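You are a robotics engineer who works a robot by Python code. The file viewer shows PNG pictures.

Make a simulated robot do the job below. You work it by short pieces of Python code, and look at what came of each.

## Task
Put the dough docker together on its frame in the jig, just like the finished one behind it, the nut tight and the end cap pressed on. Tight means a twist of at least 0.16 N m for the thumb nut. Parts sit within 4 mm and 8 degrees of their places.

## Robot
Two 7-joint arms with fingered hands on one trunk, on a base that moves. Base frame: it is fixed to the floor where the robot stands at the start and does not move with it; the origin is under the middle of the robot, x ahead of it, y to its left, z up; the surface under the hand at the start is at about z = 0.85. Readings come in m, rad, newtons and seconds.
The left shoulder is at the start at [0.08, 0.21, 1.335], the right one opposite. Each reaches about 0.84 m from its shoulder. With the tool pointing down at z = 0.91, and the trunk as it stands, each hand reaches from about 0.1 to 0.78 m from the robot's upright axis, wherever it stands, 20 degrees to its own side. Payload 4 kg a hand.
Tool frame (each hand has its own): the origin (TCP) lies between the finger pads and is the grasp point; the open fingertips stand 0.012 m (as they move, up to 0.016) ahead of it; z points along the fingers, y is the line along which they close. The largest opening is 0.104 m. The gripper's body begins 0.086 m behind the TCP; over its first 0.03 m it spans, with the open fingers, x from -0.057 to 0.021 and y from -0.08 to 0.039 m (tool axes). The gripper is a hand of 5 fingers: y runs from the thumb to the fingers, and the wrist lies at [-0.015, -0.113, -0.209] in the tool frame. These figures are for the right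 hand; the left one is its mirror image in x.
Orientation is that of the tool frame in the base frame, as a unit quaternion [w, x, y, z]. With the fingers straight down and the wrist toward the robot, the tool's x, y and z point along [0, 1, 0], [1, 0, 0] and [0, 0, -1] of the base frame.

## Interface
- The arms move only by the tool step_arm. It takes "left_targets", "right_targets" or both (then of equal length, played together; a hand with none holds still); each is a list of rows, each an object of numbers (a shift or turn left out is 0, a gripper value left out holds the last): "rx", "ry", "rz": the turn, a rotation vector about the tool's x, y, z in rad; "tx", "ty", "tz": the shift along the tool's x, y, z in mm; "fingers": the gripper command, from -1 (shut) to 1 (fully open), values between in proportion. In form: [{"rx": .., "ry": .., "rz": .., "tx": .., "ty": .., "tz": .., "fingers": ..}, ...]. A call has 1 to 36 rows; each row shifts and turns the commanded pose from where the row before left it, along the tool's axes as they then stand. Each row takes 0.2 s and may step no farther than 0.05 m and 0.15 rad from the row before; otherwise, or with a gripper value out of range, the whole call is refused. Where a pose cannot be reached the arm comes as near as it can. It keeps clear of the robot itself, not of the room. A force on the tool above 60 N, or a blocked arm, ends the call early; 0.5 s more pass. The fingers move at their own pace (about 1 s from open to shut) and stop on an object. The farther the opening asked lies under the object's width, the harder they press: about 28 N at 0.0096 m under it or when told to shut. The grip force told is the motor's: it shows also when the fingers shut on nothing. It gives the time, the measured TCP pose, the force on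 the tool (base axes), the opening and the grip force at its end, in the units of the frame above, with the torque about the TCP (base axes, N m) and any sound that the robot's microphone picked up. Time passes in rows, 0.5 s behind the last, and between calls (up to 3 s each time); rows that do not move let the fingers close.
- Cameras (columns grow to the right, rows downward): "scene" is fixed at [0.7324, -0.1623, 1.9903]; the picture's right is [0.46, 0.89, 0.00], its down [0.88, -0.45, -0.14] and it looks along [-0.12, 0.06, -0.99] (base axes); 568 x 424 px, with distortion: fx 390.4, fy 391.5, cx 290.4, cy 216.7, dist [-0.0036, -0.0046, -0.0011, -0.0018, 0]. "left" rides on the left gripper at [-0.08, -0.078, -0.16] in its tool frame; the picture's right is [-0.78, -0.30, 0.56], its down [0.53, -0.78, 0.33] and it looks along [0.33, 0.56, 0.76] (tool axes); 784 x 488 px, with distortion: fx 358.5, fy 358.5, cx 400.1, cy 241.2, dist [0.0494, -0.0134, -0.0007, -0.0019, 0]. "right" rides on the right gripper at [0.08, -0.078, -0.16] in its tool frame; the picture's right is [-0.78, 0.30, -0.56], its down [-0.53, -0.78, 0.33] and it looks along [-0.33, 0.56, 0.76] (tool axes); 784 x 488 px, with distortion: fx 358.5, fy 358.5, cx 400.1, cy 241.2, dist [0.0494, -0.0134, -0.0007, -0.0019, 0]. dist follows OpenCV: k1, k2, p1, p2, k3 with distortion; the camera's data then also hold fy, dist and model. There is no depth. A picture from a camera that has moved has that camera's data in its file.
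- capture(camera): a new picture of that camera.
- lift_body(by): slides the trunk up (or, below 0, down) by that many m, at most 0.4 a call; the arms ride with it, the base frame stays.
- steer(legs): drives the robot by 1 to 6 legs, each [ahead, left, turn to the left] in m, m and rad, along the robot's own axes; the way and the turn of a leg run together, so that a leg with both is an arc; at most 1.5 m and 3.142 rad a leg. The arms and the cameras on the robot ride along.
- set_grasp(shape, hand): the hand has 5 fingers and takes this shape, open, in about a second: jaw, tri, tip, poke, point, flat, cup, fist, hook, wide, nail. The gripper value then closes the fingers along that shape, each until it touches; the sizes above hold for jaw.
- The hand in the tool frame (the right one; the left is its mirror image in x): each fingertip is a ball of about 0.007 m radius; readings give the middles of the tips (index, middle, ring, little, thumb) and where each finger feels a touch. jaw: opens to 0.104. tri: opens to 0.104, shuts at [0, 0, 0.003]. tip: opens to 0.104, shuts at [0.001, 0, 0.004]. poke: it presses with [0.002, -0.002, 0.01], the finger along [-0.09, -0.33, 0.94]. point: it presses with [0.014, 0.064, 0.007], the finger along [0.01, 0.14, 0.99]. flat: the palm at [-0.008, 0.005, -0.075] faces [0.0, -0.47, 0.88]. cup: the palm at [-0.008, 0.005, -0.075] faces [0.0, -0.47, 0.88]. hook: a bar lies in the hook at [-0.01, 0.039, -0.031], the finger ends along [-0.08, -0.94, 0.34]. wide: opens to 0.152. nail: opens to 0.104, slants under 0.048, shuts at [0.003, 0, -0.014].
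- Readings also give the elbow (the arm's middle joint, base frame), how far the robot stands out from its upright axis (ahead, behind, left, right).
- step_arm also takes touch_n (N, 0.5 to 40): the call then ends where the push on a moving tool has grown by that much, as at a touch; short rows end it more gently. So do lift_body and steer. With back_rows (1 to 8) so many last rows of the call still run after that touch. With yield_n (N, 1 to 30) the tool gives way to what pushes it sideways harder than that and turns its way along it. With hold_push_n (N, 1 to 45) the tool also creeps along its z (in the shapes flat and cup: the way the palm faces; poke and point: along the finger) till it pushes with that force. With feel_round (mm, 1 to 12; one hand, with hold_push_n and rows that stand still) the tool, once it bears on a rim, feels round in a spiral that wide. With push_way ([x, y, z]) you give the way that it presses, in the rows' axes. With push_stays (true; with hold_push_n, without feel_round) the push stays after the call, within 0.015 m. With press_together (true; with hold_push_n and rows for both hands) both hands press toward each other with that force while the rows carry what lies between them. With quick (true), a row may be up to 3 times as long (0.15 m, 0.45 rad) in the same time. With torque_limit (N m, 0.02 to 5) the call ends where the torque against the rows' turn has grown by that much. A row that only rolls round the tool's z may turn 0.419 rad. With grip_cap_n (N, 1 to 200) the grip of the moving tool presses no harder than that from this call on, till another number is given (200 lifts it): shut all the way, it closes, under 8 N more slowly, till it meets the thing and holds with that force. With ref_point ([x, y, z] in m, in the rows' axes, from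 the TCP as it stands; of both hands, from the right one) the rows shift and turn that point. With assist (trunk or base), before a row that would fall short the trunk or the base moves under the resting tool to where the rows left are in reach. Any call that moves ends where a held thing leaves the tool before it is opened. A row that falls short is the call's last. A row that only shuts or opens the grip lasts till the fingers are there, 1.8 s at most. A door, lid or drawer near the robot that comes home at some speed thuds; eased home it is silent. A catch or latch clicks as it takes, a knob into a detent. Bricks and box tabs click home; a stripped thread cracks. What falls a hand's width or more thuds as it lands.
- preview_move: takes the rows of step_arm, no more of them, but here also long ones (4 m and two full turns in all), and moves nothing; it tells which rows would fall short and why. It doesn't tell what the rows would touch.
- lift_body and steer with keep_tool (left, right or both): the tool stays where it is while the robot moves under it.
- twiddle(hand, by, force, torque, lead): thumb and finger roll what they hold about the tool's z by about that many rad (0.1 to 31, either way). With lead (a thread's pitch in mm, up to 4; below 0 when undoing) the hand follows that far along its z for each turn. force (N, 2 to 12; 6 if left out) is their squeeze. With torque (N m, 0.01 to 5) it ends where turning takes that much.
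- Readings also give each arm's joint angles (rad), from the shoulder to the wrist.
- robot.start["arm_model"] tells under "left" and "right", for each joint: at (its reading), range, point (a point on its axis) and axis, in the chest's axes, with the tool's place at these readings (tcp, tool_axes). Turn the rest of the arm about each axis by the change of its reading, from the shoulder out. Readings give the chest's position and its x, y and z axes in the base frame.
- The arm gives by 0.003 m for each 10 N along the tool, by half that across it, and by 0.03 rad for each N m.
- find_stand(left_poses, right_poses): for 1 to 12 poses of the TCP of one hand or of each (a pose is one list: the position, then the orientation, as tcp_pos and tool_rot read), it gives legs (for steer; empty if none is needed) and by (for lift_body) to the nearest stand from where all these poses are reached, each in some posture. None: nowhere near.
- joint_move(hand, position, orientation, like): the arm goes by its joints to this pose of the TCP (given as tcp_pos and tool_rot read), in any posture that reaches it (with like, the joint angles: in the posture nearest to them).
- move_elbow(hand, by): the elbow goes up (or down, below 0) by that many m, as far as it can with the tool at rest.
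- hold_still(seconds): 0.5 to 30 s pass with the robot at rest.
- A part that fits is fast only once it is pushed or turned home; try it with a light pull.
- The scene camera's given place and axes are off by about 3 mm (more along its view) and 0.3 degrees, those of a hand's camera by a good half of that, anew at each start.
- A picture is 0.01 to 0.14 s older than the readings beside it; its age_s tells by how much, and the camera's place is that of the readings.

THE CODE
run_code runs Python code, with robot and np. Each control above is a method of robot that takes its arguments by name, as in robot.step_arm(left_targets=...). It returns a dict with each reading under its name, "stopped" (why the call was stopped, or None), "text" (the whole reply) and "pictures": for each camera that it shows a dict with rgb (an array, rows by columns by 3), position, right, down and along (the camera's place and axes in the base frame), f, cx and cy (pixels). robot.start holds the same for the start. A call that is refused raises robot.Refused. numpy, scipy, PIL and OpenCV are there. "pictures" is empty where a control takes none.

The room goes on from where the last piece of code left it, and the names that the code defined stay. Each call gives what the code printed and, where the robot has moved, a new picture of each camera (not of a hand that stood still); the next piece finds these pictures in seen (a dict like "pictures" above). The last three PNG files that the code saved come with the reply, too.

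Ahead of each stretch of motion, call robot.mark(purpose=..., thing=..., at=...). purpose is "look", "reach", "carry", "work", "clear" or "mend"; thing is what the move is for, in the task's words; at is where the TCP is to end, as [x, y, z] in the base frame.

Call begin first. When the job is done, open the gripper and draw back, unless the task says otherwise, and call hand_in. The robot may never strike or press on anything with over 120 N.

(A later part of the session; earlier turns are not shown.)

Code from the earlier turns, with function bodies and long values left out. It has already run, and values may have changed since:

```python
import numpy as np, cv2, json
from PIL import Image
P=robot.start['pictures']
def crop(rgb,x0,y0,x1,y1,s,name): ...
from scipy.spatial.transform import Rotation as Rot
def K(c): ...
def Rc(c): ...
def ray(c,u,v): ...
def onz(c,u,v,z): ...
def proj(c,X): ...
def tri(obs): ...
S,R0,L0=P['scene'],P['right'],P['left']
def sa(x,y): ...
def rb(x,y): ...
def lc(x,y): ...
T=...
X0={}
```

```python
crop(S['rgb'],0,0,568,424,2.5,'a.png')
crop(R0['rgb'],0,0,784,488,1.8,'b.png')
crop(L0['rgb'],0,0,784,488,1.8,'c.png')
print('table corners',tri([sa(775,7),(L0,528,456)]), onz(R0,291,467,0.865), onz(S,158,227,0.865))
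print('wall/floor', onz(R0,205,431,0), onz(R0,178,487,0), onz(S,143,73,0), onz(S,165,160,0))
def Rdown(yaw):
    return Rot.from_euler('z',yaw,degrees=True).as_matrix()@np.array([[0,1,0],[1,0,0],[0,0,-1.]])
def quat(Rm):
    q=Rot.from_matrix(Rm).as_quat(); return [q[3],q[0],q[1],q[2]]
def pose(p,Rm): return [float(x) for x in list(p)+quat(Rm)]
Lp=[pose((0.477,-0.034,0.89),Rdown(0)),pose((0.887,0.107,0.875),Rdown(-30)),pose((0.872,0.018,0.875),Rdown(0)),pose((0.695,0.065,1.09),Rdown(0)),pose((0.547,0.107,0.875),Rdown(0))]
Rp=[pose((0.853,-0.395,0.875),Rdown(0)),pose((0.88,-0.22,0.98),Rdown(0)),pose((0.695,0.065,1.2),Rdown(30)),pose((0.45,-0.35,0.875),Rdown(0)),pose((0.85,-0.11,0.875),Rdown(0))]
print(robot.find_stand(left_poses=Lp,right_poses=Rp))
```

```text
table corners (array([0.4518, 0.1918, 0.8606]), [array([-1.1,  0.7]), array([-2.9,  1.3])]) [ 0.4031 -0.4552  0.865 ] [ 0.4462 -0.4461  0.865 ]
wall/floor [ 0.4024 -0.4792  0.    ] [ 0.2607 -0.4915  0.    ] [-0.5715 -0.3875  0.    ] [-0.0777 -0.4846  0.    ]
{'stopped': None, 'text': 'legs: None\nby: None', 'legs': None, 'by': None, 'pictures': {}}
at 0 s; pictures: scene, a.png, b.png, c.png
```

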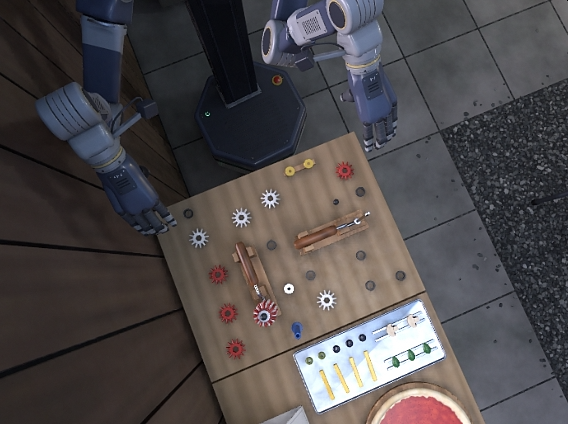

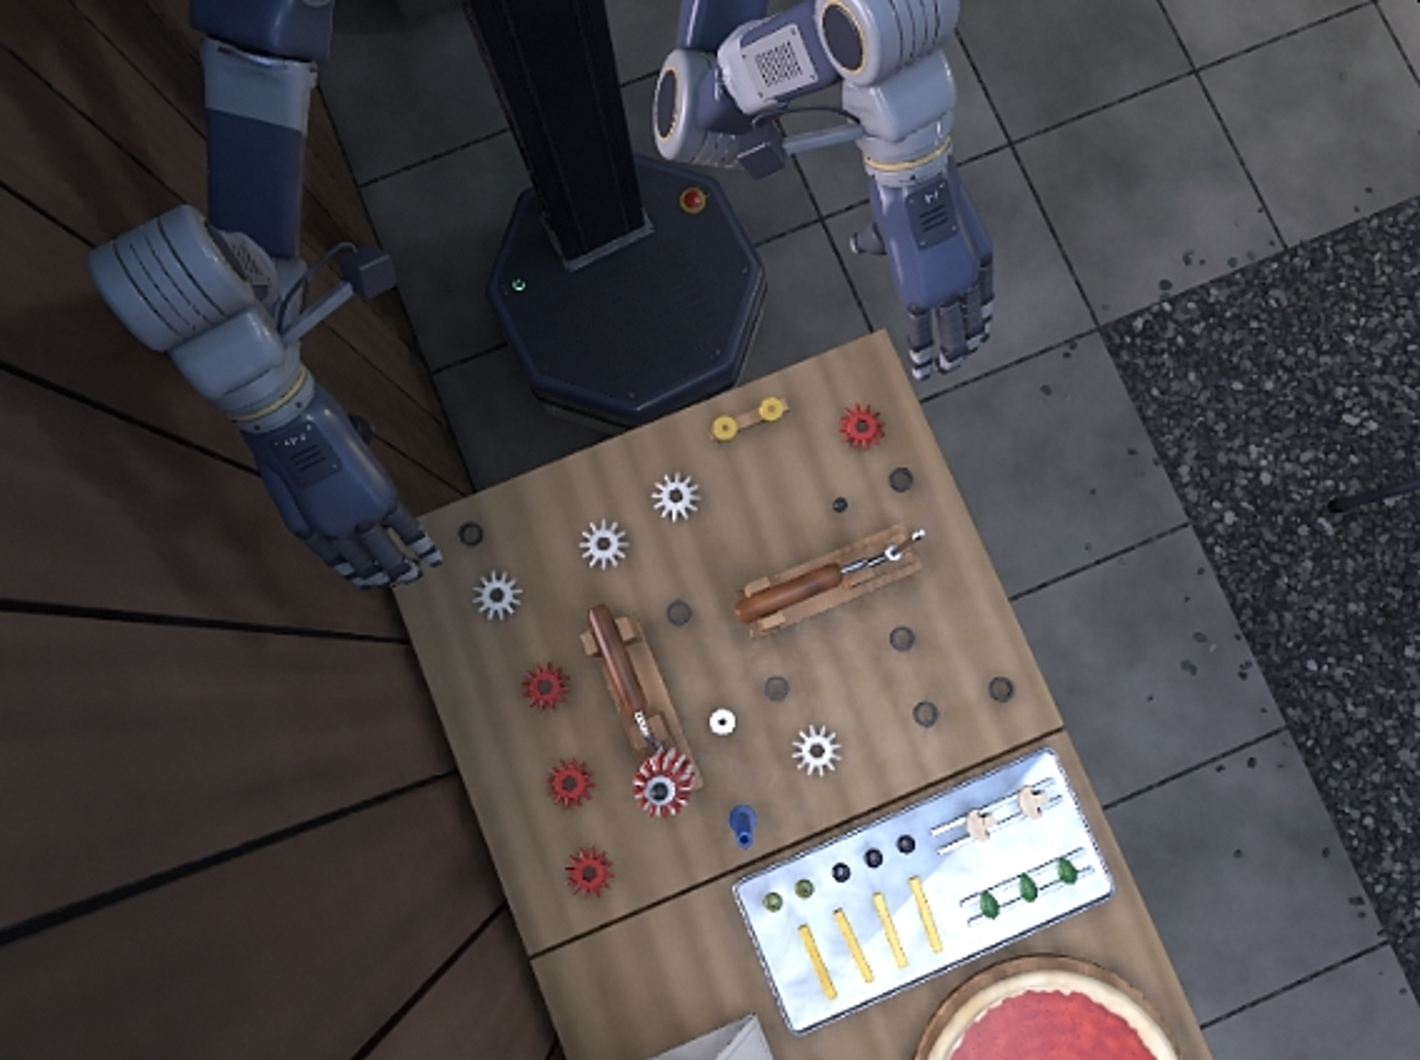

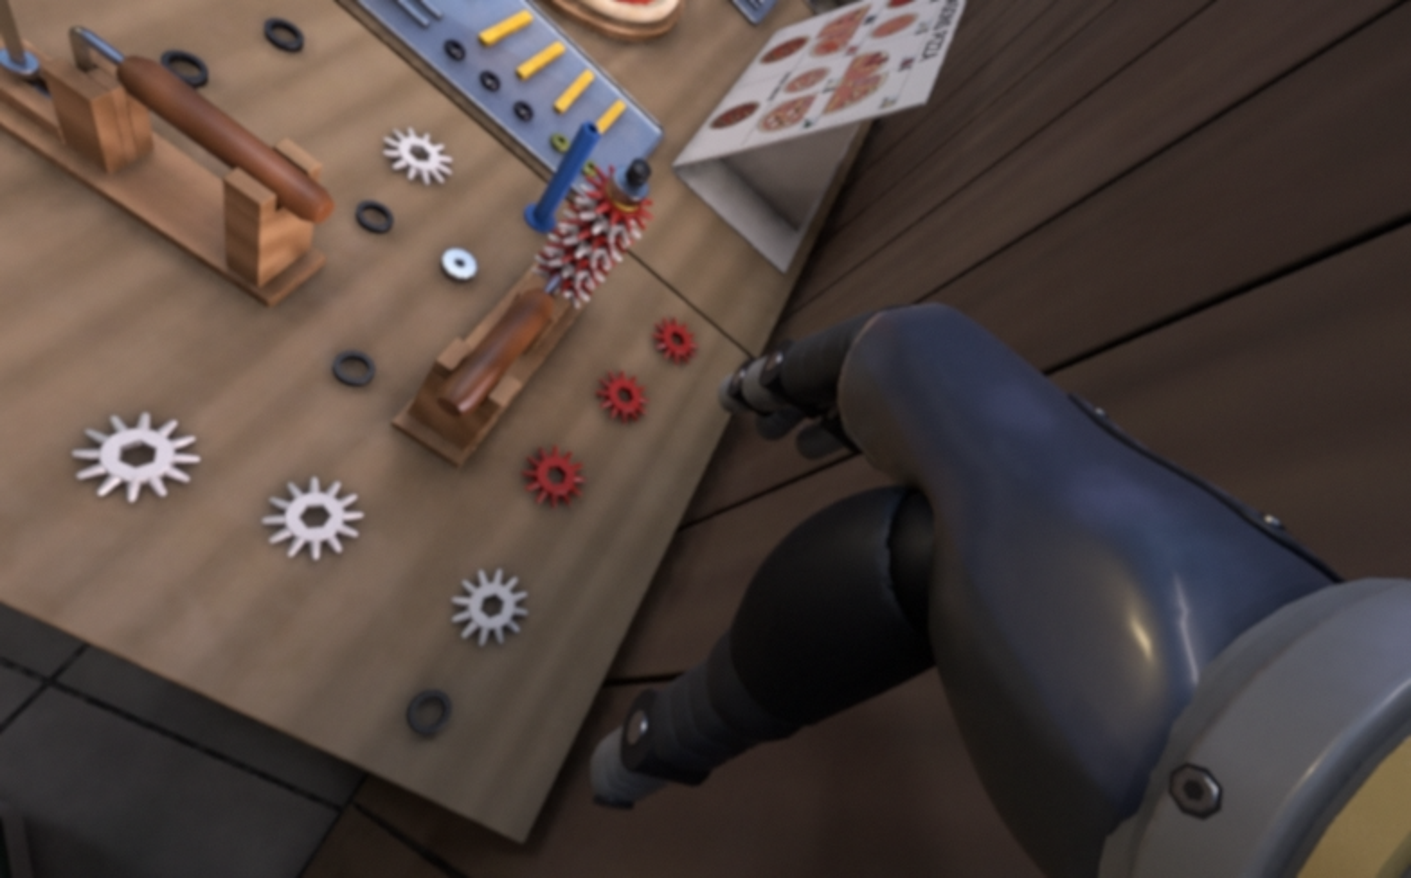

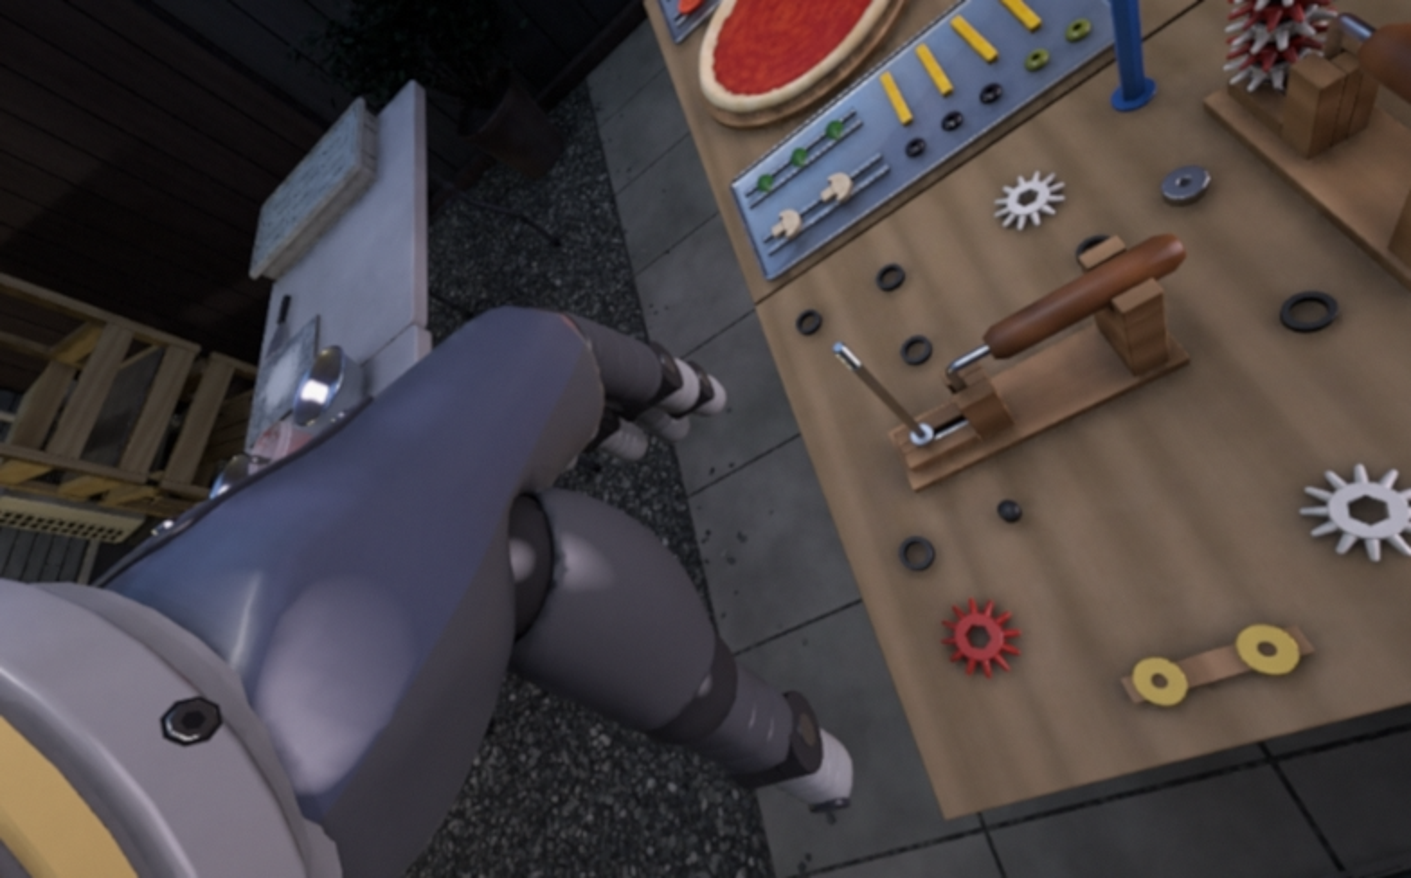

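```python
AM=robot.start['arm_model']
def fk(side,q,chest=np.zeros(3),Rch=np.eye(3),pts=False):
    m=AM[side];Rm=np.eye(3);t=np.zeros(3);Pn=[];Ax=[]
    for i in range(7):
        p=np.array(m['point'][i]);a=np.array(m['axis'][i]);a=a/np.linalg.norm(a)
        Pn.append(Rm@p+t);Ax.append(Rm@a)
        th=q[i]-m['at'][i]
        Kx=np.array([[0,-a[2],a[1]],[a[2],0,-a[0]],[-a[1],a[0],0]])
        Ri=np.eye(3)+np.sin(th)*Kx+(1-np.cos(th))*Kx@Kx
        t=t+Rm@(p-Ri@p);Rm=Rm@Ri
    tcp=Rm@np.array(m['tcp'])+t;Rt=Rm@np.array(m['tool_axes']).T
    if pts: return Rch@tcp+chest,Rch@Rt,np.array(Pn)@Rch.T+chest,np.array(Ax)@Rch.T
    return Rch@tcp+chest,Rch@Rt
def ik(side,p,Rt,q0,chest,Rch=np.eye(3),it=80):
    rg=np.array(AM[side]['range']);q=np.array(q0,float)
    for k in range(it):
        t,Rm,Pn,Ax=fk(side,q,chest,Rch,True)
        e=np.r_[p-t,0.3*Rot.from_matrix(Rt@Rm.T).as_rotvec()]
        if np.linalg.norm(e)<2e-4:break
        J=np.r_[np.cross(Ax,t-Pn).T,0.3*Ax.T]
        free=np.ones(7,bool)
        for _ in range(3):
            Jf=J*free
            dq=Jf.T@np.linalg.solve(Jf@Jf.T+1e-4*np.eye(6),e)
            bad=((q>=rg[:,1]-.021)&(dq>0))|((q<=rg[:,0]+.021)&(dq<0))
            if not bad.any():break
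            free&=~bad
        n=np.abs(dq).max()
        if n>.3:dq*=.3/n
        q=np.clip(q+dq,rg[:,0]+.02,rg[:,1]-.02)
    return q,np.linalg.norm(e),Pn
def az(c,a,b,s):
    o,d1=ray(c,a[0]/s,a[1]/s);_,d2=ray(c,b[0]/s,b[1]/s)
    return o[:2],np.degrees(np.arctan2(d1[1],d1[0])),np.degrees(np.arctan2(d2[1],d2[0]))
for a,b in [((0,365),(200,450)),((0,605),(410,640)),((0,940),(455,775)),((355,1060),(500,910))]:
    o,a1,a2=az(S,a,b,2.5);print('S',a1,a2,[round(o[0]+(y-o[1])/np.tan(np.radians(a1)),3) for y in(-.5,-.55,-.6)])
for a,b in [((605,685),(680,677)),((680,527),(1411,215)),((1150,170),(1411,5))]:
    o,a1,a2=az(R0,a,b,1.8);print('R',a1,a2,[round(o[0]+(y-o[1])/np.tan(np.radians(a2)),3) for y in(-.5,-.55,-.6)])
print('table right edge',onz(R0,291,467,.865),onz(R0,418,198,.865),onz(S,212,383,.865), 'left',onz(S,424,291,.865))
print('base',[onz(S,u/2.5,v/2.5,0.15) for u,v in[(640,420),(740,370),(768,270),(487,290),(530,385)]])
for b,dz in [(0.15,0),(0.15,-0.1),(0.15,0.1),(0.2,0)]:
    ch=np.array([0.003+b,0,1.335+dz]);print('base',b,dz)
    for side,lst in [('left',[((0.477,-0.034,0.89),0),((0.887,0.107,0.875),-30),((0.872,0.018,0.875),-30),((0.695,0.065,1.09),0),((0.695,0.065,1.09),-45),((0.547,0.107,0.875),0)]),('right',[((0.853,-0.395,0.875),0),((0.88,-0.22,0.98),0),((0.695,0.065,1.2),30),((0.695,0.065,1.09),30),((0.45,-0.35,0.875),0),((0.85,-0.11,0.875),0)])]:
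        for p,yw in lst:
            q,e,Pn=ik(side,np.array(p),Rdown(yw),AM[side]['at'],ch)
            print(' ',side,p,yw,round(e,4),np.round(q,2),np.round(Pn[3],2))
```

```text
S -140.18218867781252 -140.26834096912128 [np.float64(0.327), np.float64(0.267), np.float64(0.207)]
S -122.7363051066057 -123.71070258398532 [np.float64(0.515), np.float64(0.483), np.float64(0.451)]
S -97.38886254509829 -97.41136404362767 [np.float64(0.689), np.float64(0.682), np.float64(0.676)]
S -71.5156476550983 -71.55143233659354 [np.float64(0.845), np.float64(0.862), np.float64(0.879)]
R -63.44683280666722 -63.29424666246305 [np.float64(0.532), np.float64(0.557), np.float64(0.583)]
R -40.508589772524296 -40.80375355758649 [np.float64(0.691), np.float64(0.749), np.float64(0.807)]
R -30.622210407170275 -30.340030580105743 [np.float64(0.824), np.float64(0.91), np.float64(0.995)]
table right edge [ 0.4031 -0.4552  0.865 ] [ 0.9035 -0.4868  0.865 ] [ 0.9061 -0.494   0.865 ] left [0.9579 0.1489 0.865 ]
base [array([ 0.2205, -0.0859,  0.15  ]), array([0.2204, 0.1321, 0.15  ]), array([0.0646, 0.2753, 0.15  ]), array([-0.1519, -0.2365,  0.15  ]), array([ 0.0604, -0.2448,  0.15  ])]
base 0.15 0
  left (0.477, -0.034, 0.89) 0 0.0 [-1.39 -0.03  0.34  1.74 -0.55 -1.39  1.06] [0.22 0.24 1.04]
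  left (0.887, 0.107, 0.875) -30 0.0196 [-0.08  1.12  0.6   0.05 -0.1  -0.61 -0.79] [0.49 0.18 1.19]
  left (0.872, 0.018, 0.875) -30 0.0179 [-0.24  1.12  0.54  0.05 -0.18 -0.55 -0.55] [0.48 0.14 1.19]
  left (0.695, 0.065, 1.09) 0 0.0 [-0.74  0.72  0.54  1.65 -0.47 -1.6   0.03] [0.36 0.08 1.1 ]
  left (0.695, 0.065, 1.09) -45 0.0 [-0.55  0.79  0.61  1.55  0.02 -1.76 -0.78] [0.4  0.1  1.11]
  left (0.547, 0.107, 0.875) 0 0.0 [-1.1  -0.23  0.56  1.82 -0.25 -1.09  0.64] [0.18 0.28 1.05]
  right (0.853, -0.395, 0.875) 0 0.0041 [ 0.39  1.11 -0.44  0.05  0.83 -0.58 -0.63] [ 0.47 -0.32  1.19]
  right (0.88, -0.22, 0.98) 0 0.0001 [ 0.24  1.03 -0.62  0.64  0.44 -0.94  0.14] [ 0.47 -0.28  1.17]
  right (0.695, 0.065, 1.2) 30 0.0 [-0.04  1.21 -0.75  1.4   0.63 -1.65  0.41] [ 0.5  -0.21  1.22]
  right (0.695, 0.065, 1.09) 30 0.0 [-0.01  0.93 -0.81  1.42  0.47 -1.45  0.37] [ 0.46 -0.22  1.15]
  right (0.45, -0.35, 0.875) 0 0.0002 [ 1.39 -0.33 -0.3   1.91  0.49 -1.32 -1.18] [ 0.2  -0.1   1.06]
  right (0.85, -0.11, 0.875) 0 0.0001 [ 0.02  0.92 -0.72  0.49  0.29 -0.72  0.47] [ 0.46 -0.23  1.14]
base 0.15 -0.1
  left (0.477, -0.034, 0.89) 0 0.0 [-1.38  0.12  0.36  1.97 -0.58 -1.68  0.83] [0.23 0.19 0.94]
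  left (0.887, 0.107, 0.875) -30 0.0 [-0.14  1.18  0.56  0.29 -0.12 -0.9  -0.7 ] [0.5  0.16 1.11]
  left (0.872, 0.018, 0.875) -30 0.0 [-0.3   1.16  0.51  0.33 -0.18 -0.87 -0.5 ] [0.48 0.12 1.1 ]
  left (0.695, 0.065, 1.09) 0 0.0 [-0.68  0.98  0.45  1.63 -0.57 -1.83 -0.06] [0.41 0.05 1.05]
  left (0.695, 0.065, 1.09) -45 0.0 [-0.52  1.05  0.55  1.53 -0.08 -1.98 -0.75] [0.44 0.08 1.07]
  left (0.547, 0.107, 0.875) 0 0.0 [-1.08 -0.08  0.64  2.08 -0.22 -1.43  0.43] [0.2  0.24 0.94]
  right (0.853, -0.395, 0.875) 0 0.0001 [ 0.51  1.06 -0.5   0.53  0.63 -0.92 -0.33] [ 0.45 -0.34  1.08]
  right (0.88, -0.22, 0.98) 0 0.0001 [ 0.26  1.15 -0.59  0.78  0.45 -1.18  0.16] [ 0.48 -0.29  1.1 ]
  right (0.695, 0.065, 1.2) 30 0.0 [-0.04  1.51 -0.76  1.26  0.83 -1.74  0.44] [ 0.53 -0.21  1.2 ]
  right (0.695, 0.065, 1.09) 30 0.0 [-0.04  1.17 -0.74  1.41  0.6  -1.64  0.4 ] [ 0.5  -0.21  1.11]
  right (0.45, -0.35, 0.875) 0 0.0001 [ 1.42 -0.21 -0.39  2.18  0.47 -1.63 -0.94] [ 0.21 -0.13  0.95]
  right (0.85, -0.11, 0.875) 0 0.0 [ 0.11  0.96 -0.7   0.81  0.29 -1.03  0.45] [ 0.46 -0.25  1.05]
base 0.15 0.1
  left (0.477, -0.034, 0.89) 0 0.0 [-1.37 -0.04  0.31  1.42 -0.61 -1.12  1.27] [0.22 0.24 1.14]
  left (0.887, 0.107, 0.875) -30 0.0631 [-0.09  0.97  0.7   0.05 -0.05 -0.42 -0.95] [0.47 0.18 1.25]
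  left (0.872, 0.018, 0.875) -30 0.062 [-0.25  0.97  0.65  0.05 -0.16 -0.36 -0.69] [0.46 0.14 1.25]
  left (0.695, 0.065, 1.09) 0 0.0 [-0.79  0.51  0.6   1.55 -0.39 -1.33  0.13] [0.31 0.11 1.17]
  left (0.695, 0.065, 1.09) -45 0.0 [-0.57  0.59  0.64  1.45  0.13 -1.5  -0.83] [0.35 0.12 1.18]
  left (0.547, 0.107, 0.875) 0 0.0001 [-1.07 -0.21  0.51  1.48 -0.35 -0.78  0.79] [0.18 0.28 1.15]
  right (0.853, -0.395, 0.875) 0 0.0485 [ 0.38  0.96 -0.42  0.05  0.92 -0.39 -0.76] [ 0.44 -0.3   1.25]
  right (0.88, -0.22, 0.98) 0 0.0001 [ 0.12  1.04 -0.6   0.23  0.53 -0.59  0.03] [ 0.48 -0.25  1.27]
  right (0.695, 0.065, 1.2) 30 0.0 [-0.01  0.95 -0.8   1.43  0.48 -1.48  0.37] [ 0.47 -0.22  1.25]
  right (0.695, 0.065, 1.09) 30 0.0001 [ 0.02  0.75 -0.88  1.33  0.36 -1.21  0.35] [ 0.43 -0.23  1.21]
  right (0.45, -0.35, 0.875) 0 0.0 [ 1.35 -0.3  -0.25  1.56  0.59 -1.04 -1.37] [ 0.2  -0.11  1.15]
  right (0.85, -0.11, 0.875) 0 0.0225 [-0.14  0.94 -0.7   0.05  0.34 -0.34  0.46] [ 0.46 -0.19  1.25]
base 0.2 0
  left (0.477, -0.034, 0.89) 0 0.0002 [-1.47 -0.1   0.23  1.81 -0.58 -1.49  1.23] [0.27 0.26 1.04]
  left (0.887, 0.107, 0.875) -30 0.0 [-0.21  0.93  0.6   0.45 -0.02 -0.81 -0.81] [0.5  0.15 1.14]
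  left (0.872, 0.018, 0.875) -30 0.0 [-0.38  0.91  0.55  0.47 -0.1  -0.75 -0.58] [0.49 0.12 1.14]
  left (0.695, 0.065, 1.09) 0 0.0 [-0.84  0.6   0.54  1.84 -0.47 -1.69  0.06] [0.38 0.09 1.08]
  left (0.695, 0.065, 1.09) -45 0.0 [-0.64  0.68  0.64  1.76  0.05 -1.85 -0.74] [0.42 0.1  1.09]
  left (0.547, 0.107, 0.875) 0 0.0001 [-1.13 -0.4   0.41  1.93 -0.32 -1.11  0.86] [0.22 0.33 1.07]
  right (0.853, -0.395, 0.875) 0 0.0 [ 0.59  0.84 -0.56  0.6   0.66 -0.77 -0.4 ] [ 0.45 -0.34  1.12]
  right (0.88, -0.22, 0.98) 0 0.0 [ 0.36  0.86 -0.66  0.99  0.37 -1.08  0.2 ] [ 0.48 -0.3   1.13]
  right (0.695, 0.065, 1.2) 30 0.0 [ 0.02  1.2  -0.84  1.6   0.68 -1.73  0.56] [ 0.55 -0.23  1.21]
  right (0.695, 0.065, 1.09) 30 0.0 [ 0.02  0.85 -0.85  1.62  0.41 -1.55  0.45] [ 0.5  -0.23  1.13]
  right (0.45, -0.35, 0.875) 0 0.0 [ 1.45 -0.4  -0.15  1.96  0.57 -1.41 -1.37] [ 0.26 -0.07  1.07]
  right (0.85, -0.11, 0.875) 0 0.0001 [ 0.16  0.73 -0.78  0.86  0.17 -0.87  0.54] [ 0.46 -0.25  1.1 ]
at 0 s; pictures: none, as the robot has not moved
```

```python
LOG=[];PICS=[]
def qR(q): return Rot.from_quat([q[1],q[2],q[3],q[0]]).as_matrix()
ST=dict(robot.start)
def upd(r):
    for k,v in r.items():
        if k not in('pictures','text'): ST[k]=v
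    return r
def tcp(h): return np.array(ST[h+'_tcp_pos'],float),qR(ST[h+'_tool_rot'])
def keep(c,name,tag):
    c=dict(c);c['name']=name;c['tag']=tag
    if name!='scene':
        c['tcp'],c['Rt']=tcp(name);c['tips']=np.array(ST[name+'_fingertips'])
    PICS.append(c);return c
for n in('scene','right','left'):keep(P[n],n,'start')
def snap(name,tag=''):
    r=robot.capture(camera=name);upd(r);return keep(r['pictures'][name],name,tag)
robot.mark(purpose='reach',thing='first washer (stand at the table)',at=[0.70,0.126,1.18])
r=upd(robot.steer(legs=[[0.17,0.03,0]]));print(r['text'])
r=upd(robot.lift_body(by=-0.04));print(r['text'])
r=robot.capture(camera='left');print(r.keys(),r['text'])
```

```text
time: 2.3
left_tcp_pos: [0.7029, 0.1236, 1.2259]
left_tool_rot: [-0.002, 0.708, 0.706, 0.0]
left_ft_force: [-0.2, -0.3, -0.1]
left_ft_torque: [0.02, -0.05, -0.01]
left_width: 0.1035
left_grip_force: 0.1
left_shape: jaw
left_fingertips: [[-0.0048, 0.0572, 0.0029], [0.011, 0.0582, 0.0047], [0.0278, 0.0595, 0.0], [0.0426, 0.0577, -0.0195], [0.0005, -0.0591, 0.0018]]
left_joint angles: [-0.62, 1.063, 0.435, 1.712, -0.586, -1.962, -0.171]
left_elbow: [0.4518, 0.0831, 1.172]
right_tcp_pos: [0.6582, -0.3078, 1.2235]
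right_tool_rot: [-0.002, 0.707, 0.707, -0.001]
right_ft_force: [-0.3, -0.2, -0.3]
right_ft_torque: [-0.02, -0.01, -0.03]
right_width: 0.1035
right_grip_force: 0.0
right_shape: jaw
right_fingertips: [[0.0057, 0.0578, 0.0034], [-0.0113, 0.0589, 0.0044], [-0.0287, 0.059, -0.0002], [-0.0429, 0.0569, -0.0191], [0.0001, -0.0587, 0.0028]]
right_joint angles: [0.782, 1.021, -0.41, 1.815, 0.688, -2.018, 0.105]
right_elbow: [0.4171, -0.3609, 1.1635]
trunk travel left (down, up): [-0.71, 0.13]
robot x, y, heading: [0.1653, 0.0295, -0.003]
stands out: [0.609, 0.27, 0.299, 0.456]
chest position: [0.1751, 0.0273, 1.3355]
chest axes: [[1.0, -0.0028, -0.0036], [0.0029, 1.0, 0.0009], [0.0036, -0.0009, 1.0]]
time: 3.4
left_tcp_pos: [0.7009, 0.1239, 1.1873]
left_tool_rot: [-0.002, 0.708, 0.706, 0.0]
left_ft_force: [-0.5, 0.7, -0.2]
left_ft_torque: [-0.02, -0.01, 0.04]
left_width: 0.1035
left_grip_force: 0.0
left_shape: jaw
left_fingertips: [[-0.0048, 0.0572, 0.0029], [0.011, 0.0582, 0.0047], [0.0278, 0.0595, 0.0], [0.0426, 0.0577, -0.0195], [0.0005, -0.0591, 0.0018]]
left_joint angles: [-0.618, 1.066, 0.436, 1.71, -0.586, -1.962, -0.175]
left_elbow: [0.4527, 0.0836, 1.1342]
right_tcp_pos: [0.6571, -0.3073, 1.1834]
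right_tool_rot: [-0.002, 0.707, 0.707, 0.001]
right_ft_force: [0.0, -0.6, -0.3]
right_ft_torque: [0.0, 0.03, 0.01]
right_width: 0.1035
right_grip_force: 0.1
right_shape: jaw
right_fingertips: [[0.0057, 0.0578, 0.0034], [-0.0113, 0.0589, 0.0044], [-0.0287, 0.059, -0.0002], [-0.0429, 0.0569, -0.0191], [0.0001, -0.0587, 0.0028]]
right_joint angles: [0.778, 1.023, -0.41, 1.815, 0.688, -2.018, 0.106]
right_elbow: [0.417, -0.3617, 1.1248]
trunk travel left (down, up): [-0.67, 0.17]
robot x, y, heading: [0.1652, 0.0294, -0.003]
stands out: [0.608, 0.27, 0.299, 0.455]
chest position: [0.1722, 0.0271, 1.2954]
chest axes: [[1.0, -0.003, -0.0027], [0.003, 1.0, 0.001], [0.0027, -0.001, 1.0]]
dict_keys(['stopped', 'text', 'taken', 'pictures']) taken
at 3 s; pictures: scene, right, left
```

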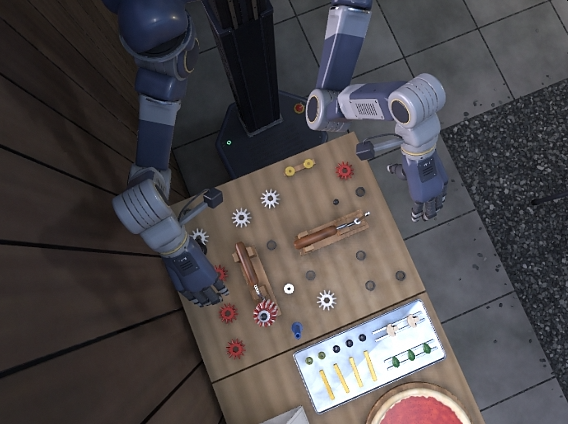

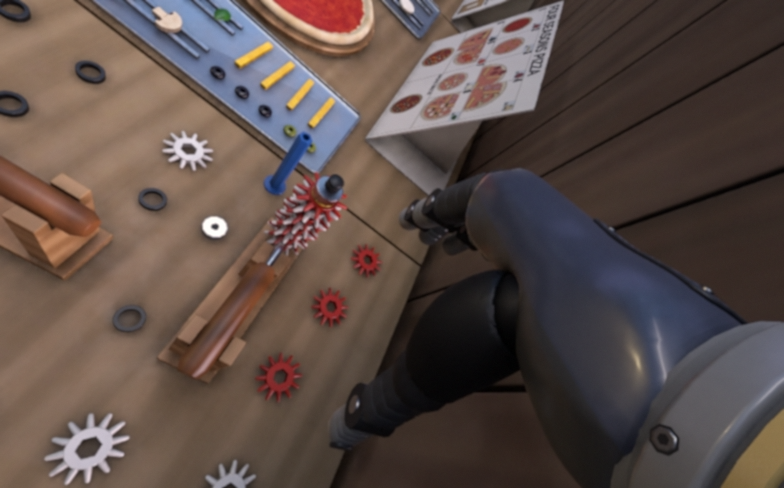

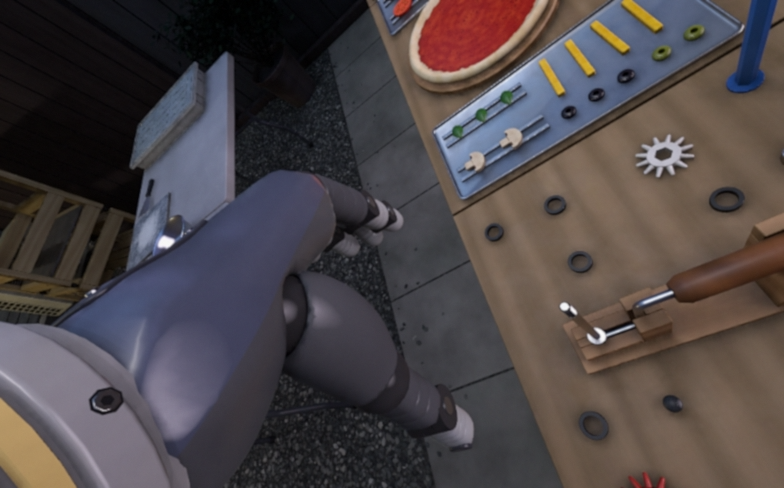

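```python
snap('left','stand');snap('right','stand');snap('scene','stand')
from scipy.optimize import least_squares
from scipy import ndimage as ndi
CAL={n:np.zeros(6) for n in('scene','left','right')}
def cc(c,cal=None,extra=None):
    # camera with the mount error (in the camera's axes) applied
    e=(CAL if cal is None else cal)[c['name']]
    if extra is not None:e=e+extra
    R_=Rc(c);d=dict(c)
    d['position']=np.array(c['position'])+R_.T@e[:3]
    R2=Rot.from_rotvec(e[3:]).as_matrix()@R_
    d['right'],d['down'],d['along']=R2;return d
def fproj(c,X):
    X=np.asarray(X,float);Y=(X-c['position'])@np.array([c['right'],c['down'],c['along']]).T
    x=Y[...,0]/Y[...,2];y=Y[...,1]/Y[...,2];k1,k2,p1,p2,k3=c['dist'];r2=x*x+y*y
    f=1+k1*r2+k2*r2*r2
    return np.stack([c['f']*(x*f+2*p1*x*y+p2*(r2+2*x*x))+c['cx'],c['fy']*(y*f+p1*(r2+2*y*y)+2*p2*x*y)+c['cy']],-1)
def rect(c,X,half=0.04,res=0.00025,ex=(0,-1,0),ey=(-1,0,0)):
    # top view: picture right = -y, picture down = -x
    n=int(round(half/res));g=np.arange(-n,n+1)*res
    G=np.array(X)+g[None,:,None]*np.array(ex,float)+g[:,None,None]*np.array(ey,float)
    uv=fproj(c,G).astype(np.float32)
    return cv2.remap(c['rgb'],uv[...,0],uv[...,1],cv2.INTER_CUBIC,borderValue=0),G
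def sheet(ims,name,cols=6,labels=None):
    h=max(i.shape[0] for i in ims);w=max(i.shape[1] for i in ims);rows=(len(ims)+cols-1)//cols
    out=np.zeros((rows*h,min(cols,len(ims))*w,3),np.uint8)
    for k,i in enumerate(ims):
        i=np.ascontiguousarray(i).copy()
        if labels:cv2.putText(i,str(labels[k]),(3,14),0,0.5,(0,255,0),1)
        out[k//cols*h:k//cols*h+i.shape[0],k%cols*w:k%cols*w+i.shape[1]]=i
    Image.fromarray(out).save(name)
def inview(c,X,m=15):
    Y=Rc(c)@(np.array(X)-c['position'])
    if Y[2]<0.02 or np.hypot(Y[0],Y[1])/Y[2]>1.4:return False
    u,v=fproj(c,X);h,w=c['rgb'].shape[:2];return m<u<w-m and m<v<h-m
ims=[];lb=[]
for k in ['w_a','w_b','w_c','w_d','r_a','r_b','r_c','r_d']:
    for i,c in enumerate(PICS[:5]):
        if inview(c,X0[k]):ims.append(rect(cc(c),X0[k],0.036,0.0003)[0]);lb.append(f'{k} {i}')
sheet(ims,'a.png',6,lb)
ims=[];lb=[]
for k in ['s1','s2','s3','s4','s5','s6','s7','nut','cap','wash1','wash2']:
    for i,c in enumerate(PICS[:5]):
        if inview(c,X0[k]):ims.append(rect(cc(c),X0[k],0.024,0.00025)[0]);lb.append(f'{k} {i}')
sheet(ims,'b.png',8,lb)
```

```text
at 3 s; pictures: a.png, b.png
```

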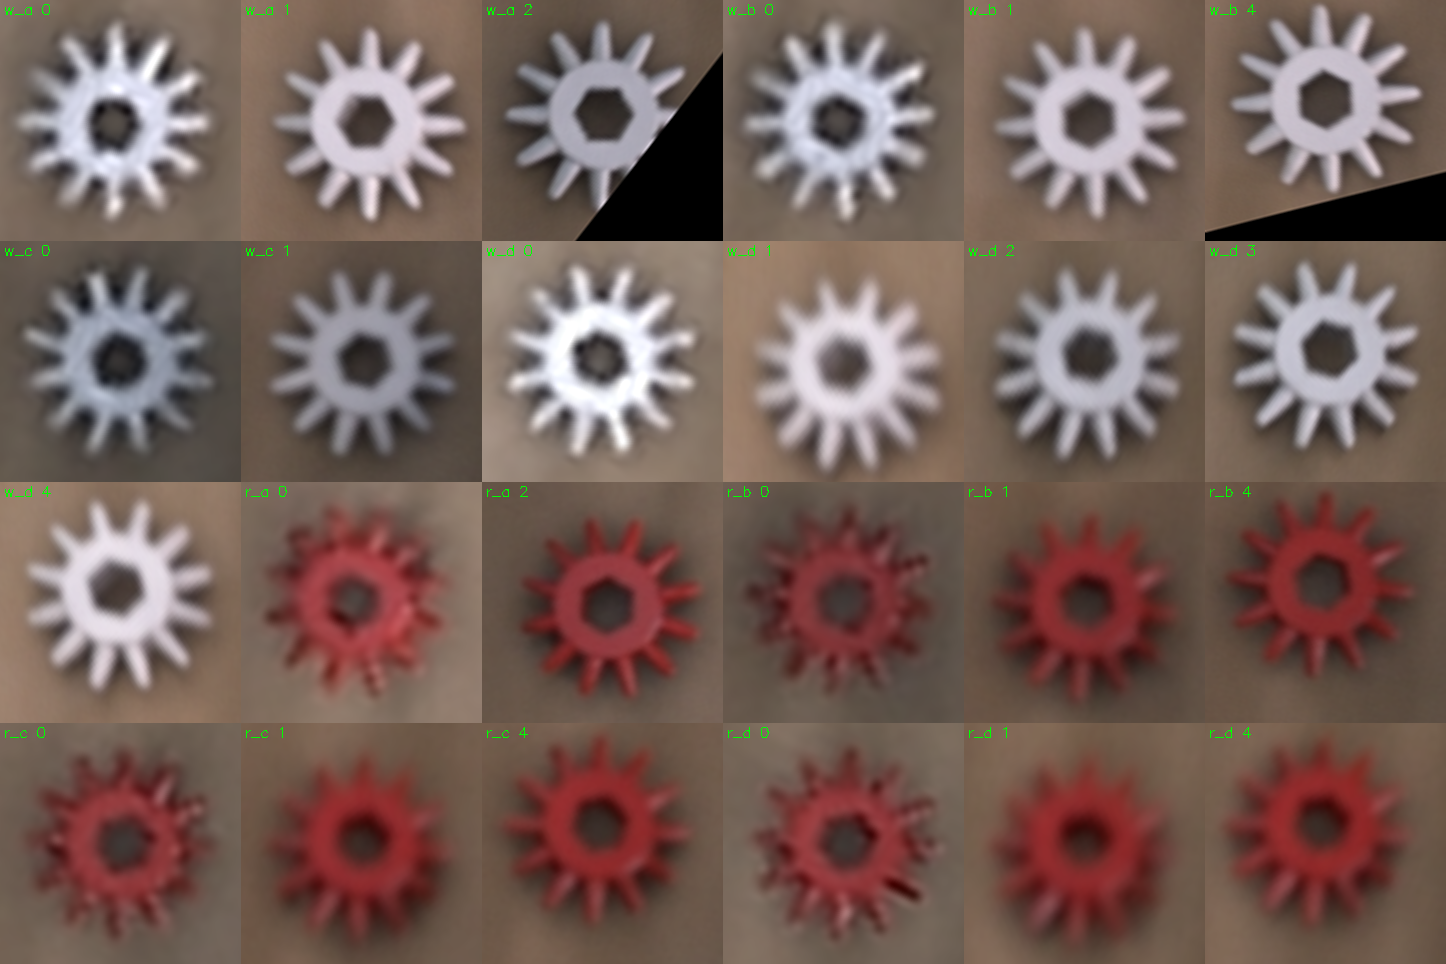

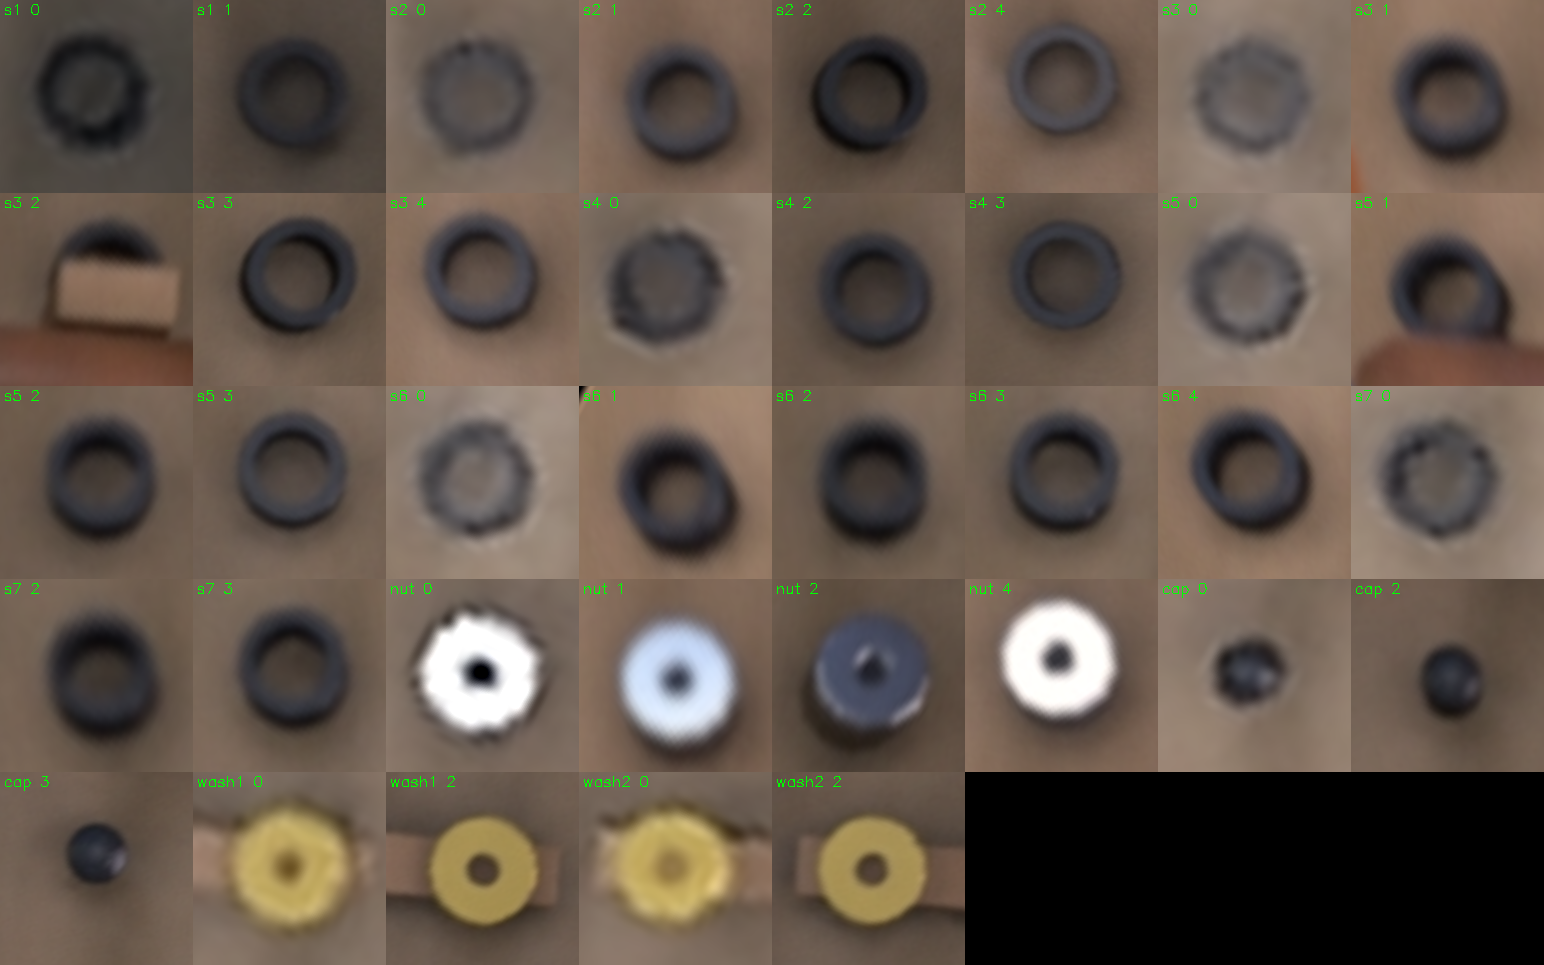

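```python
def samp(c,G,img=None):
    uv=fproj(c,G).astype(np.float32)
    im=c['rgb'].astype(np.float32) if img is None else img
    return cv2.remap(im,uv[...,0],uv[...,1],cv2.INTER_CUBIC)
def chan(c,kind):
    f=c['rgb'].astype(np.float32)
    if kind=='w':return f[...,2]
    if kind=='r':return (f[...,0]-1.25*f[...,1])
    if kind=='y':return (f[...,1]-f[...,2])
    if kind=='s':return -(f[...,0]-0.6*f[...,2])
    if kind=='b':return f[...,2]-f[...,0]
    return f.mean(2)
def polar(X,rs,th,Rm=np.eye(3)):
    return np.array(X)+(rs[:,None,None]*np.stack([np.cos(th),np.sin(th),0*th],-1)[None])@Rm.T
from scipy.optimize import minimize
def fitwheel(c,X,kind,thmask=None,Rm=np.eye(3)):
    im=chan(c,kind);th=np.radians(np.arange(0,360,1.5));rs=np.arange(0.0185,0.0275,0.001)
    w=np.ones_like(th) if thmask is None else thmask(th)
    def H(d):
        I=samp(c,polar(np.array(X)+Rm@[d[0]*1e-3,d[1]*1e-3,0],rs,th,Rm),im)
        I=I-ndi.uniform_filter1d(I,20,axis=1,mode='wrap')
        return (I*w*np.exp(12j*th)).mean()
    best=max(((abs(H((a,b))),a,b) for a in np.arange(-8,8.1,2) for b in np.arange(-8,8.1,2)))
    o=minimize(lambda d:-abs(H(d)),best[1:],method='Nelder-Mead',options=dict(xatol=.02,fatol=1e-4,initial_simplex=np.array(best[1:])+np.array([[0,0],[1,0],[0,1.]])))
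    h=H(o.x);return np.array(X)+Rm@[o.x[0]*1e-3,o.x[1]*1e-3,0],np.degrees(np.angle(h))/12%30,abs(h)
def fitblob(c,X,kind,rad,half=None):
    half=half or rad+0.011;res=0.00025
    im,G=rect(c,X,half,res);I=samp(c,G,chan(c,kind));I=ndi.gaussian_filter(I,1.5)
    bg=np.median(np.r_[I[0],I[-1],I[:,0],I[:,-1]]);fg=np.percentile(I,96)
    m=ndi.binary_fill_holes(I>bg+0.6*(fg-bg));l,n=ndi.label(m)
    k=np.argmax(np.bincount(l.ravel())[1:])+1;m=l==k
    return G[m].mean(0),np.sqrt(m.sum()/np.pi)*res
def fitcircle(c,X,r0,kind='l',sign=0,dr=0.003,thmask=None,Rm=np.eye(3),fixr=False,it=3):
    im=chan(c,kind);X=np.array(X,float);th=np.radians(np.arange(0,360,4.))
    if thmask is not None:th=th[thmask(th)>0]
    for k in range(it):
        rs=np.arange(r0-dr,r0+dr,0.0001);I=samp(c,polar(X,rs,th,Rm),im)
        g=ndi.gaussian_filter1d(I,2.5,axis=0,order=1,mode='nearest');g=np.abs(g) if sign==0 else g*sign
        i=g.argmax(0);rr=rs[i];w=np.sqrt(np.maximum(g.max(0),0)/(g.max()+1e-9))
        f=lambda p:w*(rr-(p[0]*np.cos(th)+p[1]*np.sin(th)+(r0 if fixr else p[2])))*1e3
        o=least_squares(f,[0,0,r0],loss='cauchy',f_scale=0.25,x_scale=1e-3)
        X=X+Rm@[o.x[0],o.x[1],0]
        if not fixr:r0=o.x[2]
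        dr=max(dr*.6,0.0012)
    return X,r0,np.median(np.abs(o.fun))
OBS={}
XE={k:v.copy() for k,v in X0.items()}
def measure(i,k,verbose=True):
    c=cc(PICS[i]);X=XE[k]
    if k[:2] in('w_','r_'):Y,a,q=fitwheel(c,X,k[0]);info=(round(a,1),round(q,1))
    elif k[0]=='s' and len(k)==2:Y,a=fitblob(c,X,'s',0.013);info=round(a*1e3,1)
    elif k[:4]=='wash':
        Y,a=fitblob(c,X,'y',0.013);Y,a,q=fitcircle(c,Y,0.0135,'l',-1,0.002);info=(round(a*1e3,1),round(q,2))
    elif k=='nut':Y,a,q=fitcircle(c,X,0.0145,'w',-1,0.005);info=(round(a*1e3,1),round(q,2))
    elif k=='cap':Y,a=fitblob(c,X,'s',0.008);info=round(a*1e3,1)
    OBS[(i,k)]=fproj(c,Y)
    if verbose:print(k,i,np.round((Y-X)*1e3,1),info)
    return Y
vis={0:'w_a w_b w_c w_d r_a r_b r_c r_d s1 s2 s4 s5 s6 s7 nut cap wash1 wash2',1:'w_a w_b w_c w_d r_b r_c r_d s1 s2 s3 s6 nut',2:'w_d r_a s2 s4 s5 s6 s7 cap wash1 wash2',3:'w_d s3 s4 s5 s6 s7 cap',4:'w_b w_d r_b r_c r_d s2 s3 s6 nut'}
for i,ks in vis.items():
    for k in ks.split():measure(i,k)
PE={}
def BA(verbose=True):
    global CAL
    keys=sorted({k for _,k in OBS if sum(1 for _,k2 in OBS if k2==k)>1});ob=[(i,k) for i,k in OBS if k in keys]
    pics=sorted({i for i,k in ob if PICS[i]['name']!='scene'});names=['scene','left','right']
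    def unpack(p):
        cal={n:p[6*j:6*j+6]*1e-3 for j,n in enumerate(names)}
        Xs={k:p[18+3*j:21+3*j]*1e-3 for j,k in enumerate(keys)};o=18+3*len(keys)
        pe={i:p[o+6*j:o+6*j+6]*1e-3 for j,i in enumerate(pics)};return cal,Xs,pe
    def f(p):
        cal,Xs,pe=unpack(p);cs={i:cc(PICS[i],cal,pe.get(i)) for i in {i for i,k in ob}}
        r=[(fproj(cs[i],Xs[k])-OBS[(i,k)])/(0.3 if PICS[i]['name']=='scene' else 0.4) for i,k in ob]
        r+=[p[0:6]/[3,3,6,5,5,5],p[6:12]/[1.7,1.7,3,3,3,3],p[12:18]/[1.7,1.7,3,3,3,3]]
        r+=[pe[i]*1e3/[.2,.2,.2,.7,.7,.7] for i in pics]
        for grp in(['w_a','w_b','w_c','w_d','r_a','r_b','r_c','r_d'],['s%d'%j for j in range(1,8)],['wash1','wash2']):
            z=np.array([Xs[k][2] for k in grp if k in Xs])
            if len(z)>1:r.append((z-z.mean())/0.0002)
        for k,(z,s) in ZK.items():
            if k in Xs:r.append([(Xs[k][2]-z)/s])
        return np.concatenate(r)
    p0=np.r_[np.concatenate([CAL[n] for n in names]),np.concatenate([XE[k] for k in keys]),np.zeros(6*len(pics))]*1e3
    o=least_squares(f,p0,loss='soft_l1',f_scale=1.5,max_nfev=40)
    cal,Xs,pe=unpack(o.x);CAL.update(cal);XE.update(Xs);PE.update(pe)
    sd=np.sqrt(np.diag(np.linalg.inv(o.jac.T@o.jac)))
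    res=o.fun[:2*len(ob)].reshape(-1,2)
    if verbose:
        print('rms',np.sqrt((res**2).mean()),'worst',[(ob[j],np.round(res[j],1)) for j in np.argsort(-np.abs(res).max(1))[:6]])
        for j,n in enumerate(names):print(n,np.round(cal[n]*1e3,1),np.round(sd[6*j:6*j+6],1))
        for j,k in enumerate(keys):print(k,Xs[k],np.round(sd[18+3*j:21+3*j],1))
ZK={}
BA()
```

```text
w_a 0 [-0.5  1.6  0. ] (np.float64(29.2), np.float64(35.3))
w_b 0 [0.3 1.1 0. ] (np.float64(3.7), np.float64(32.0))
w_c 0 [0.4 0.7 0. ] (np.float64(15.2), np.float64(24.8))
w_d 0 [0.3 0.5 0. ] (np.float64(14.6), np.float64(33.5))
r_a 0 [0.8 1.5 0. ] (np.float64(12.7), np.float64(5.3))
r_b 0 [0.7 0.8 0. ] (np.float64(24.9), np.float64(4.4))
r_c 0 [-0.2  0.3  0. ] (np.float64(26.7), np.float64(5.0))
r_d 0 [-0.2 -0.2  0. ] (np.float64(25.5), np.float64(5.5))
s1 0 [ 0.8  0.8 -0. ] 14.1
s2 0 [0.2 1.2 0. ] 14.7
s4 0 [0.6 2.9 0. ] 14.4
s5 0 [ 0.5  2.2 -0. ] 14.4
s6 0 [0.8 1.9 0. ] 14.3
s7 0 [0.9 2.1 0. ] 14.6
nut 0 [0.4 0.9 0. ] (np.float64(13.9), np.float64(0.19))
cap 0 [1.1 1.3 0. ] 8.2
wash1 0 [ 0.1 -0.2  0. ] (np.float64(13.8), np.float64(0.23))
wash2 0 [0.4 0.7 0. ] (np.float64(13.5), np.float64(0.24))
w_a 1 [-1.1 -2.6  0. ] (np.float64(29.5), np.float64(34.9))
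w_b 1 [-0.5 -1.9  0. ] (np.float64(3.8), np.float64(31.0))
w_c 1 [-0.3 -0.3  0. ] (np.float64(15.3), np.float64(22.7))
w_d 1 [-3.8 -1.4  0. ] (np.float64(14.6), np.float64(23.6))
r_b 1 [-1.4 -0.   0. ] (np.float64(25.4), np.float64(7.9))
r_c 1 [-1.6  0.2  0. ] (np.float64(27.3), np.float64(5.5))
r_d 1 [-2.2  0.9  0. ] (np.float64(25.8), np.float64(3.5))
s1 1 [-0.1 -1.2 -0. ] 14.3
s2 1 [-2.4 -1.8  0. ] 14.5
s3 1 [-1.2 -1.1 -0. ] 14.6
s6 1 [-3.4 -0.7 -0. ] 14.8
nut 1 [-1.6 -0.6  0. ] (np.float64(13.9), np.float64(0.36))
w_d 2 [-0.6 -1.1  0. ] (np.float64(14.6), np.float64(27.0))
r_a 2 [-1.7 -2.6  0. ] (np.float64(13.0), np.float64(15.3))
s2 2 [ 0.2 -0.2  0. ] 14.5
s4 2 [-0.6 -1.5  0. ] 14.3
s5 2 [ 0.4 -1.  -0. ] 14.4
s6 2 [-0.4 -1.1  0. ] 14.4
s7 2 [-1.  -1.8  0. ] 14.6
cap 2 [-1.8 -1.1  0. ] 8.3
wash1 2 [-0.5 -0.4  0. ] (np.float64(13.2), np.float64(0.09))
wash2 2 [-0.4 -1.   0. ] (np.float64(13.2), np.float64(0.09))
w_d 3 [ 2.  -0.4  0. ] (np.float64(14.6), np.float64(33.2))
s3 3 [ 3.1 -2.1 -0. ] 14.5
s4 3 [ 3.5 -0.8  0. ] 14.0
s5 3 [ 2.5 -0.5 -0. ] 14.3
s6 3 [ 1.9 -0.4  0. ] 14.4
s7 3 [ 1.2 -1.2  0. ] 14.4
cap 3 [3.7 0.3 0. ] 7.3
w_b 4 [ 6.5 -0.4  0. ] (np.float64(4.0), np.float64(33.3))
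w_d 4 [2.3 0.1 0. ] (np.float64(14.8), np.float64(30.1))
r_b 4 [5.5 1.8 0. ] (np.float64(25.5), np.float64(12.4))
r_c 4 [4.4 1.8 0. ] (np.float64(27.2), np.float64(9.6))
r_d 4 [3.9 2.2 0. ] (np.float64(25.9), np.float64(6.6))
s2 4 [ 4.  -0.7  0. ] 14.5
s3 4 [ 3.8 -0.  -0. ] 14.5
s6 4 [ 2.3  0.9 -0. ] 14.7
nut 4 [4.1 0.7 0. ] (np.float64(13.9), np.float64(0.24))
rms 0.23640898970838828 worst [((0, 's1'), array([-0.7, -0.3])), ((0, 'wash1'), array([0.7, 0. ])), ((1, 'w_b'), array([-0.2, -0.5])), ((1, 'r_b'), array([-0.1, -0.5])), ((4, 'w_b'), array([0.1, 0.5])), ((0, 's2'), array([-0.4, -0.1]))]
scene [ 0.7  1.1 -2.9  4.8  0.7  3.4] [2.7 2.8 2.7 2.8 2.5 2. ]
left [-0.6  0.7  1.2  1.7  2.4  0.4] [1.5 1.5 2.  2.3 2.5 2.1]
right [ 0.7  0.8  0.4  1.8 -3.3 -0.4] [1.5 1.5 2.1 2.1 2.6 2. ]
cap [0.6208 0.0448 0.86  ] [1.9 1.7 3. ]
nut [ 0.7812 -0.1925  0.8642] [2.2 1.7 3.1]
r_a [0.5495 0.1112 0.8585] [1.9 1.9 2.6]
r_b [ 0.6535 -0.3554  0.8585] [2.  1.9 2.6]
r_c [ 0.7636 -0.3774  0.8585] [2.1 1.9 2.6]
r_d [ 0.8618 -0.4008  0.8585] [2.4 2.  2.6]
s1 [ 0.453  -0.3582  0.8566] [1.9 1.9 2.6]
s2 [ 0.6473 -0.1817  0.8566] [1.9 1.7 2.6]
s3 [ 0.776  -0.1203  0.8567] [2.  1.7 2.6]
s4 [0.6265 0.124  0.8566] [1.9 1.9 2.6]
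s5 [0.792  0.0366 0.8566] [2.1 1.8 2.6]
s6 [0.8801 0.02   0.8566] [2.3 1.8 2.6]
s7 [0.8951 0.1104 0.8566] [2.3 2.  2.6]
w_a [ 0.5238 -0.1234  0.8585] [1.8 1.7 2.6]
w_b [ 0.5362 -0.224   0.8585] [1.8 1.7 2.6]
w_c [ 0.5336 -0.3604  0.8585] [1.9 1.9 2.6]
w_d [ 0.8591 -0.1115  0.8585] [2.2 1.7 2.6]
wash1 [ 0.4776 -0.0342  0.8644] [1.8 1.7 3.6]
wash2 [0.4823 0.0251 0.8644] [1.8 1.7 3.6]
at 3 s; pictures: none, as the robot has not moved
```

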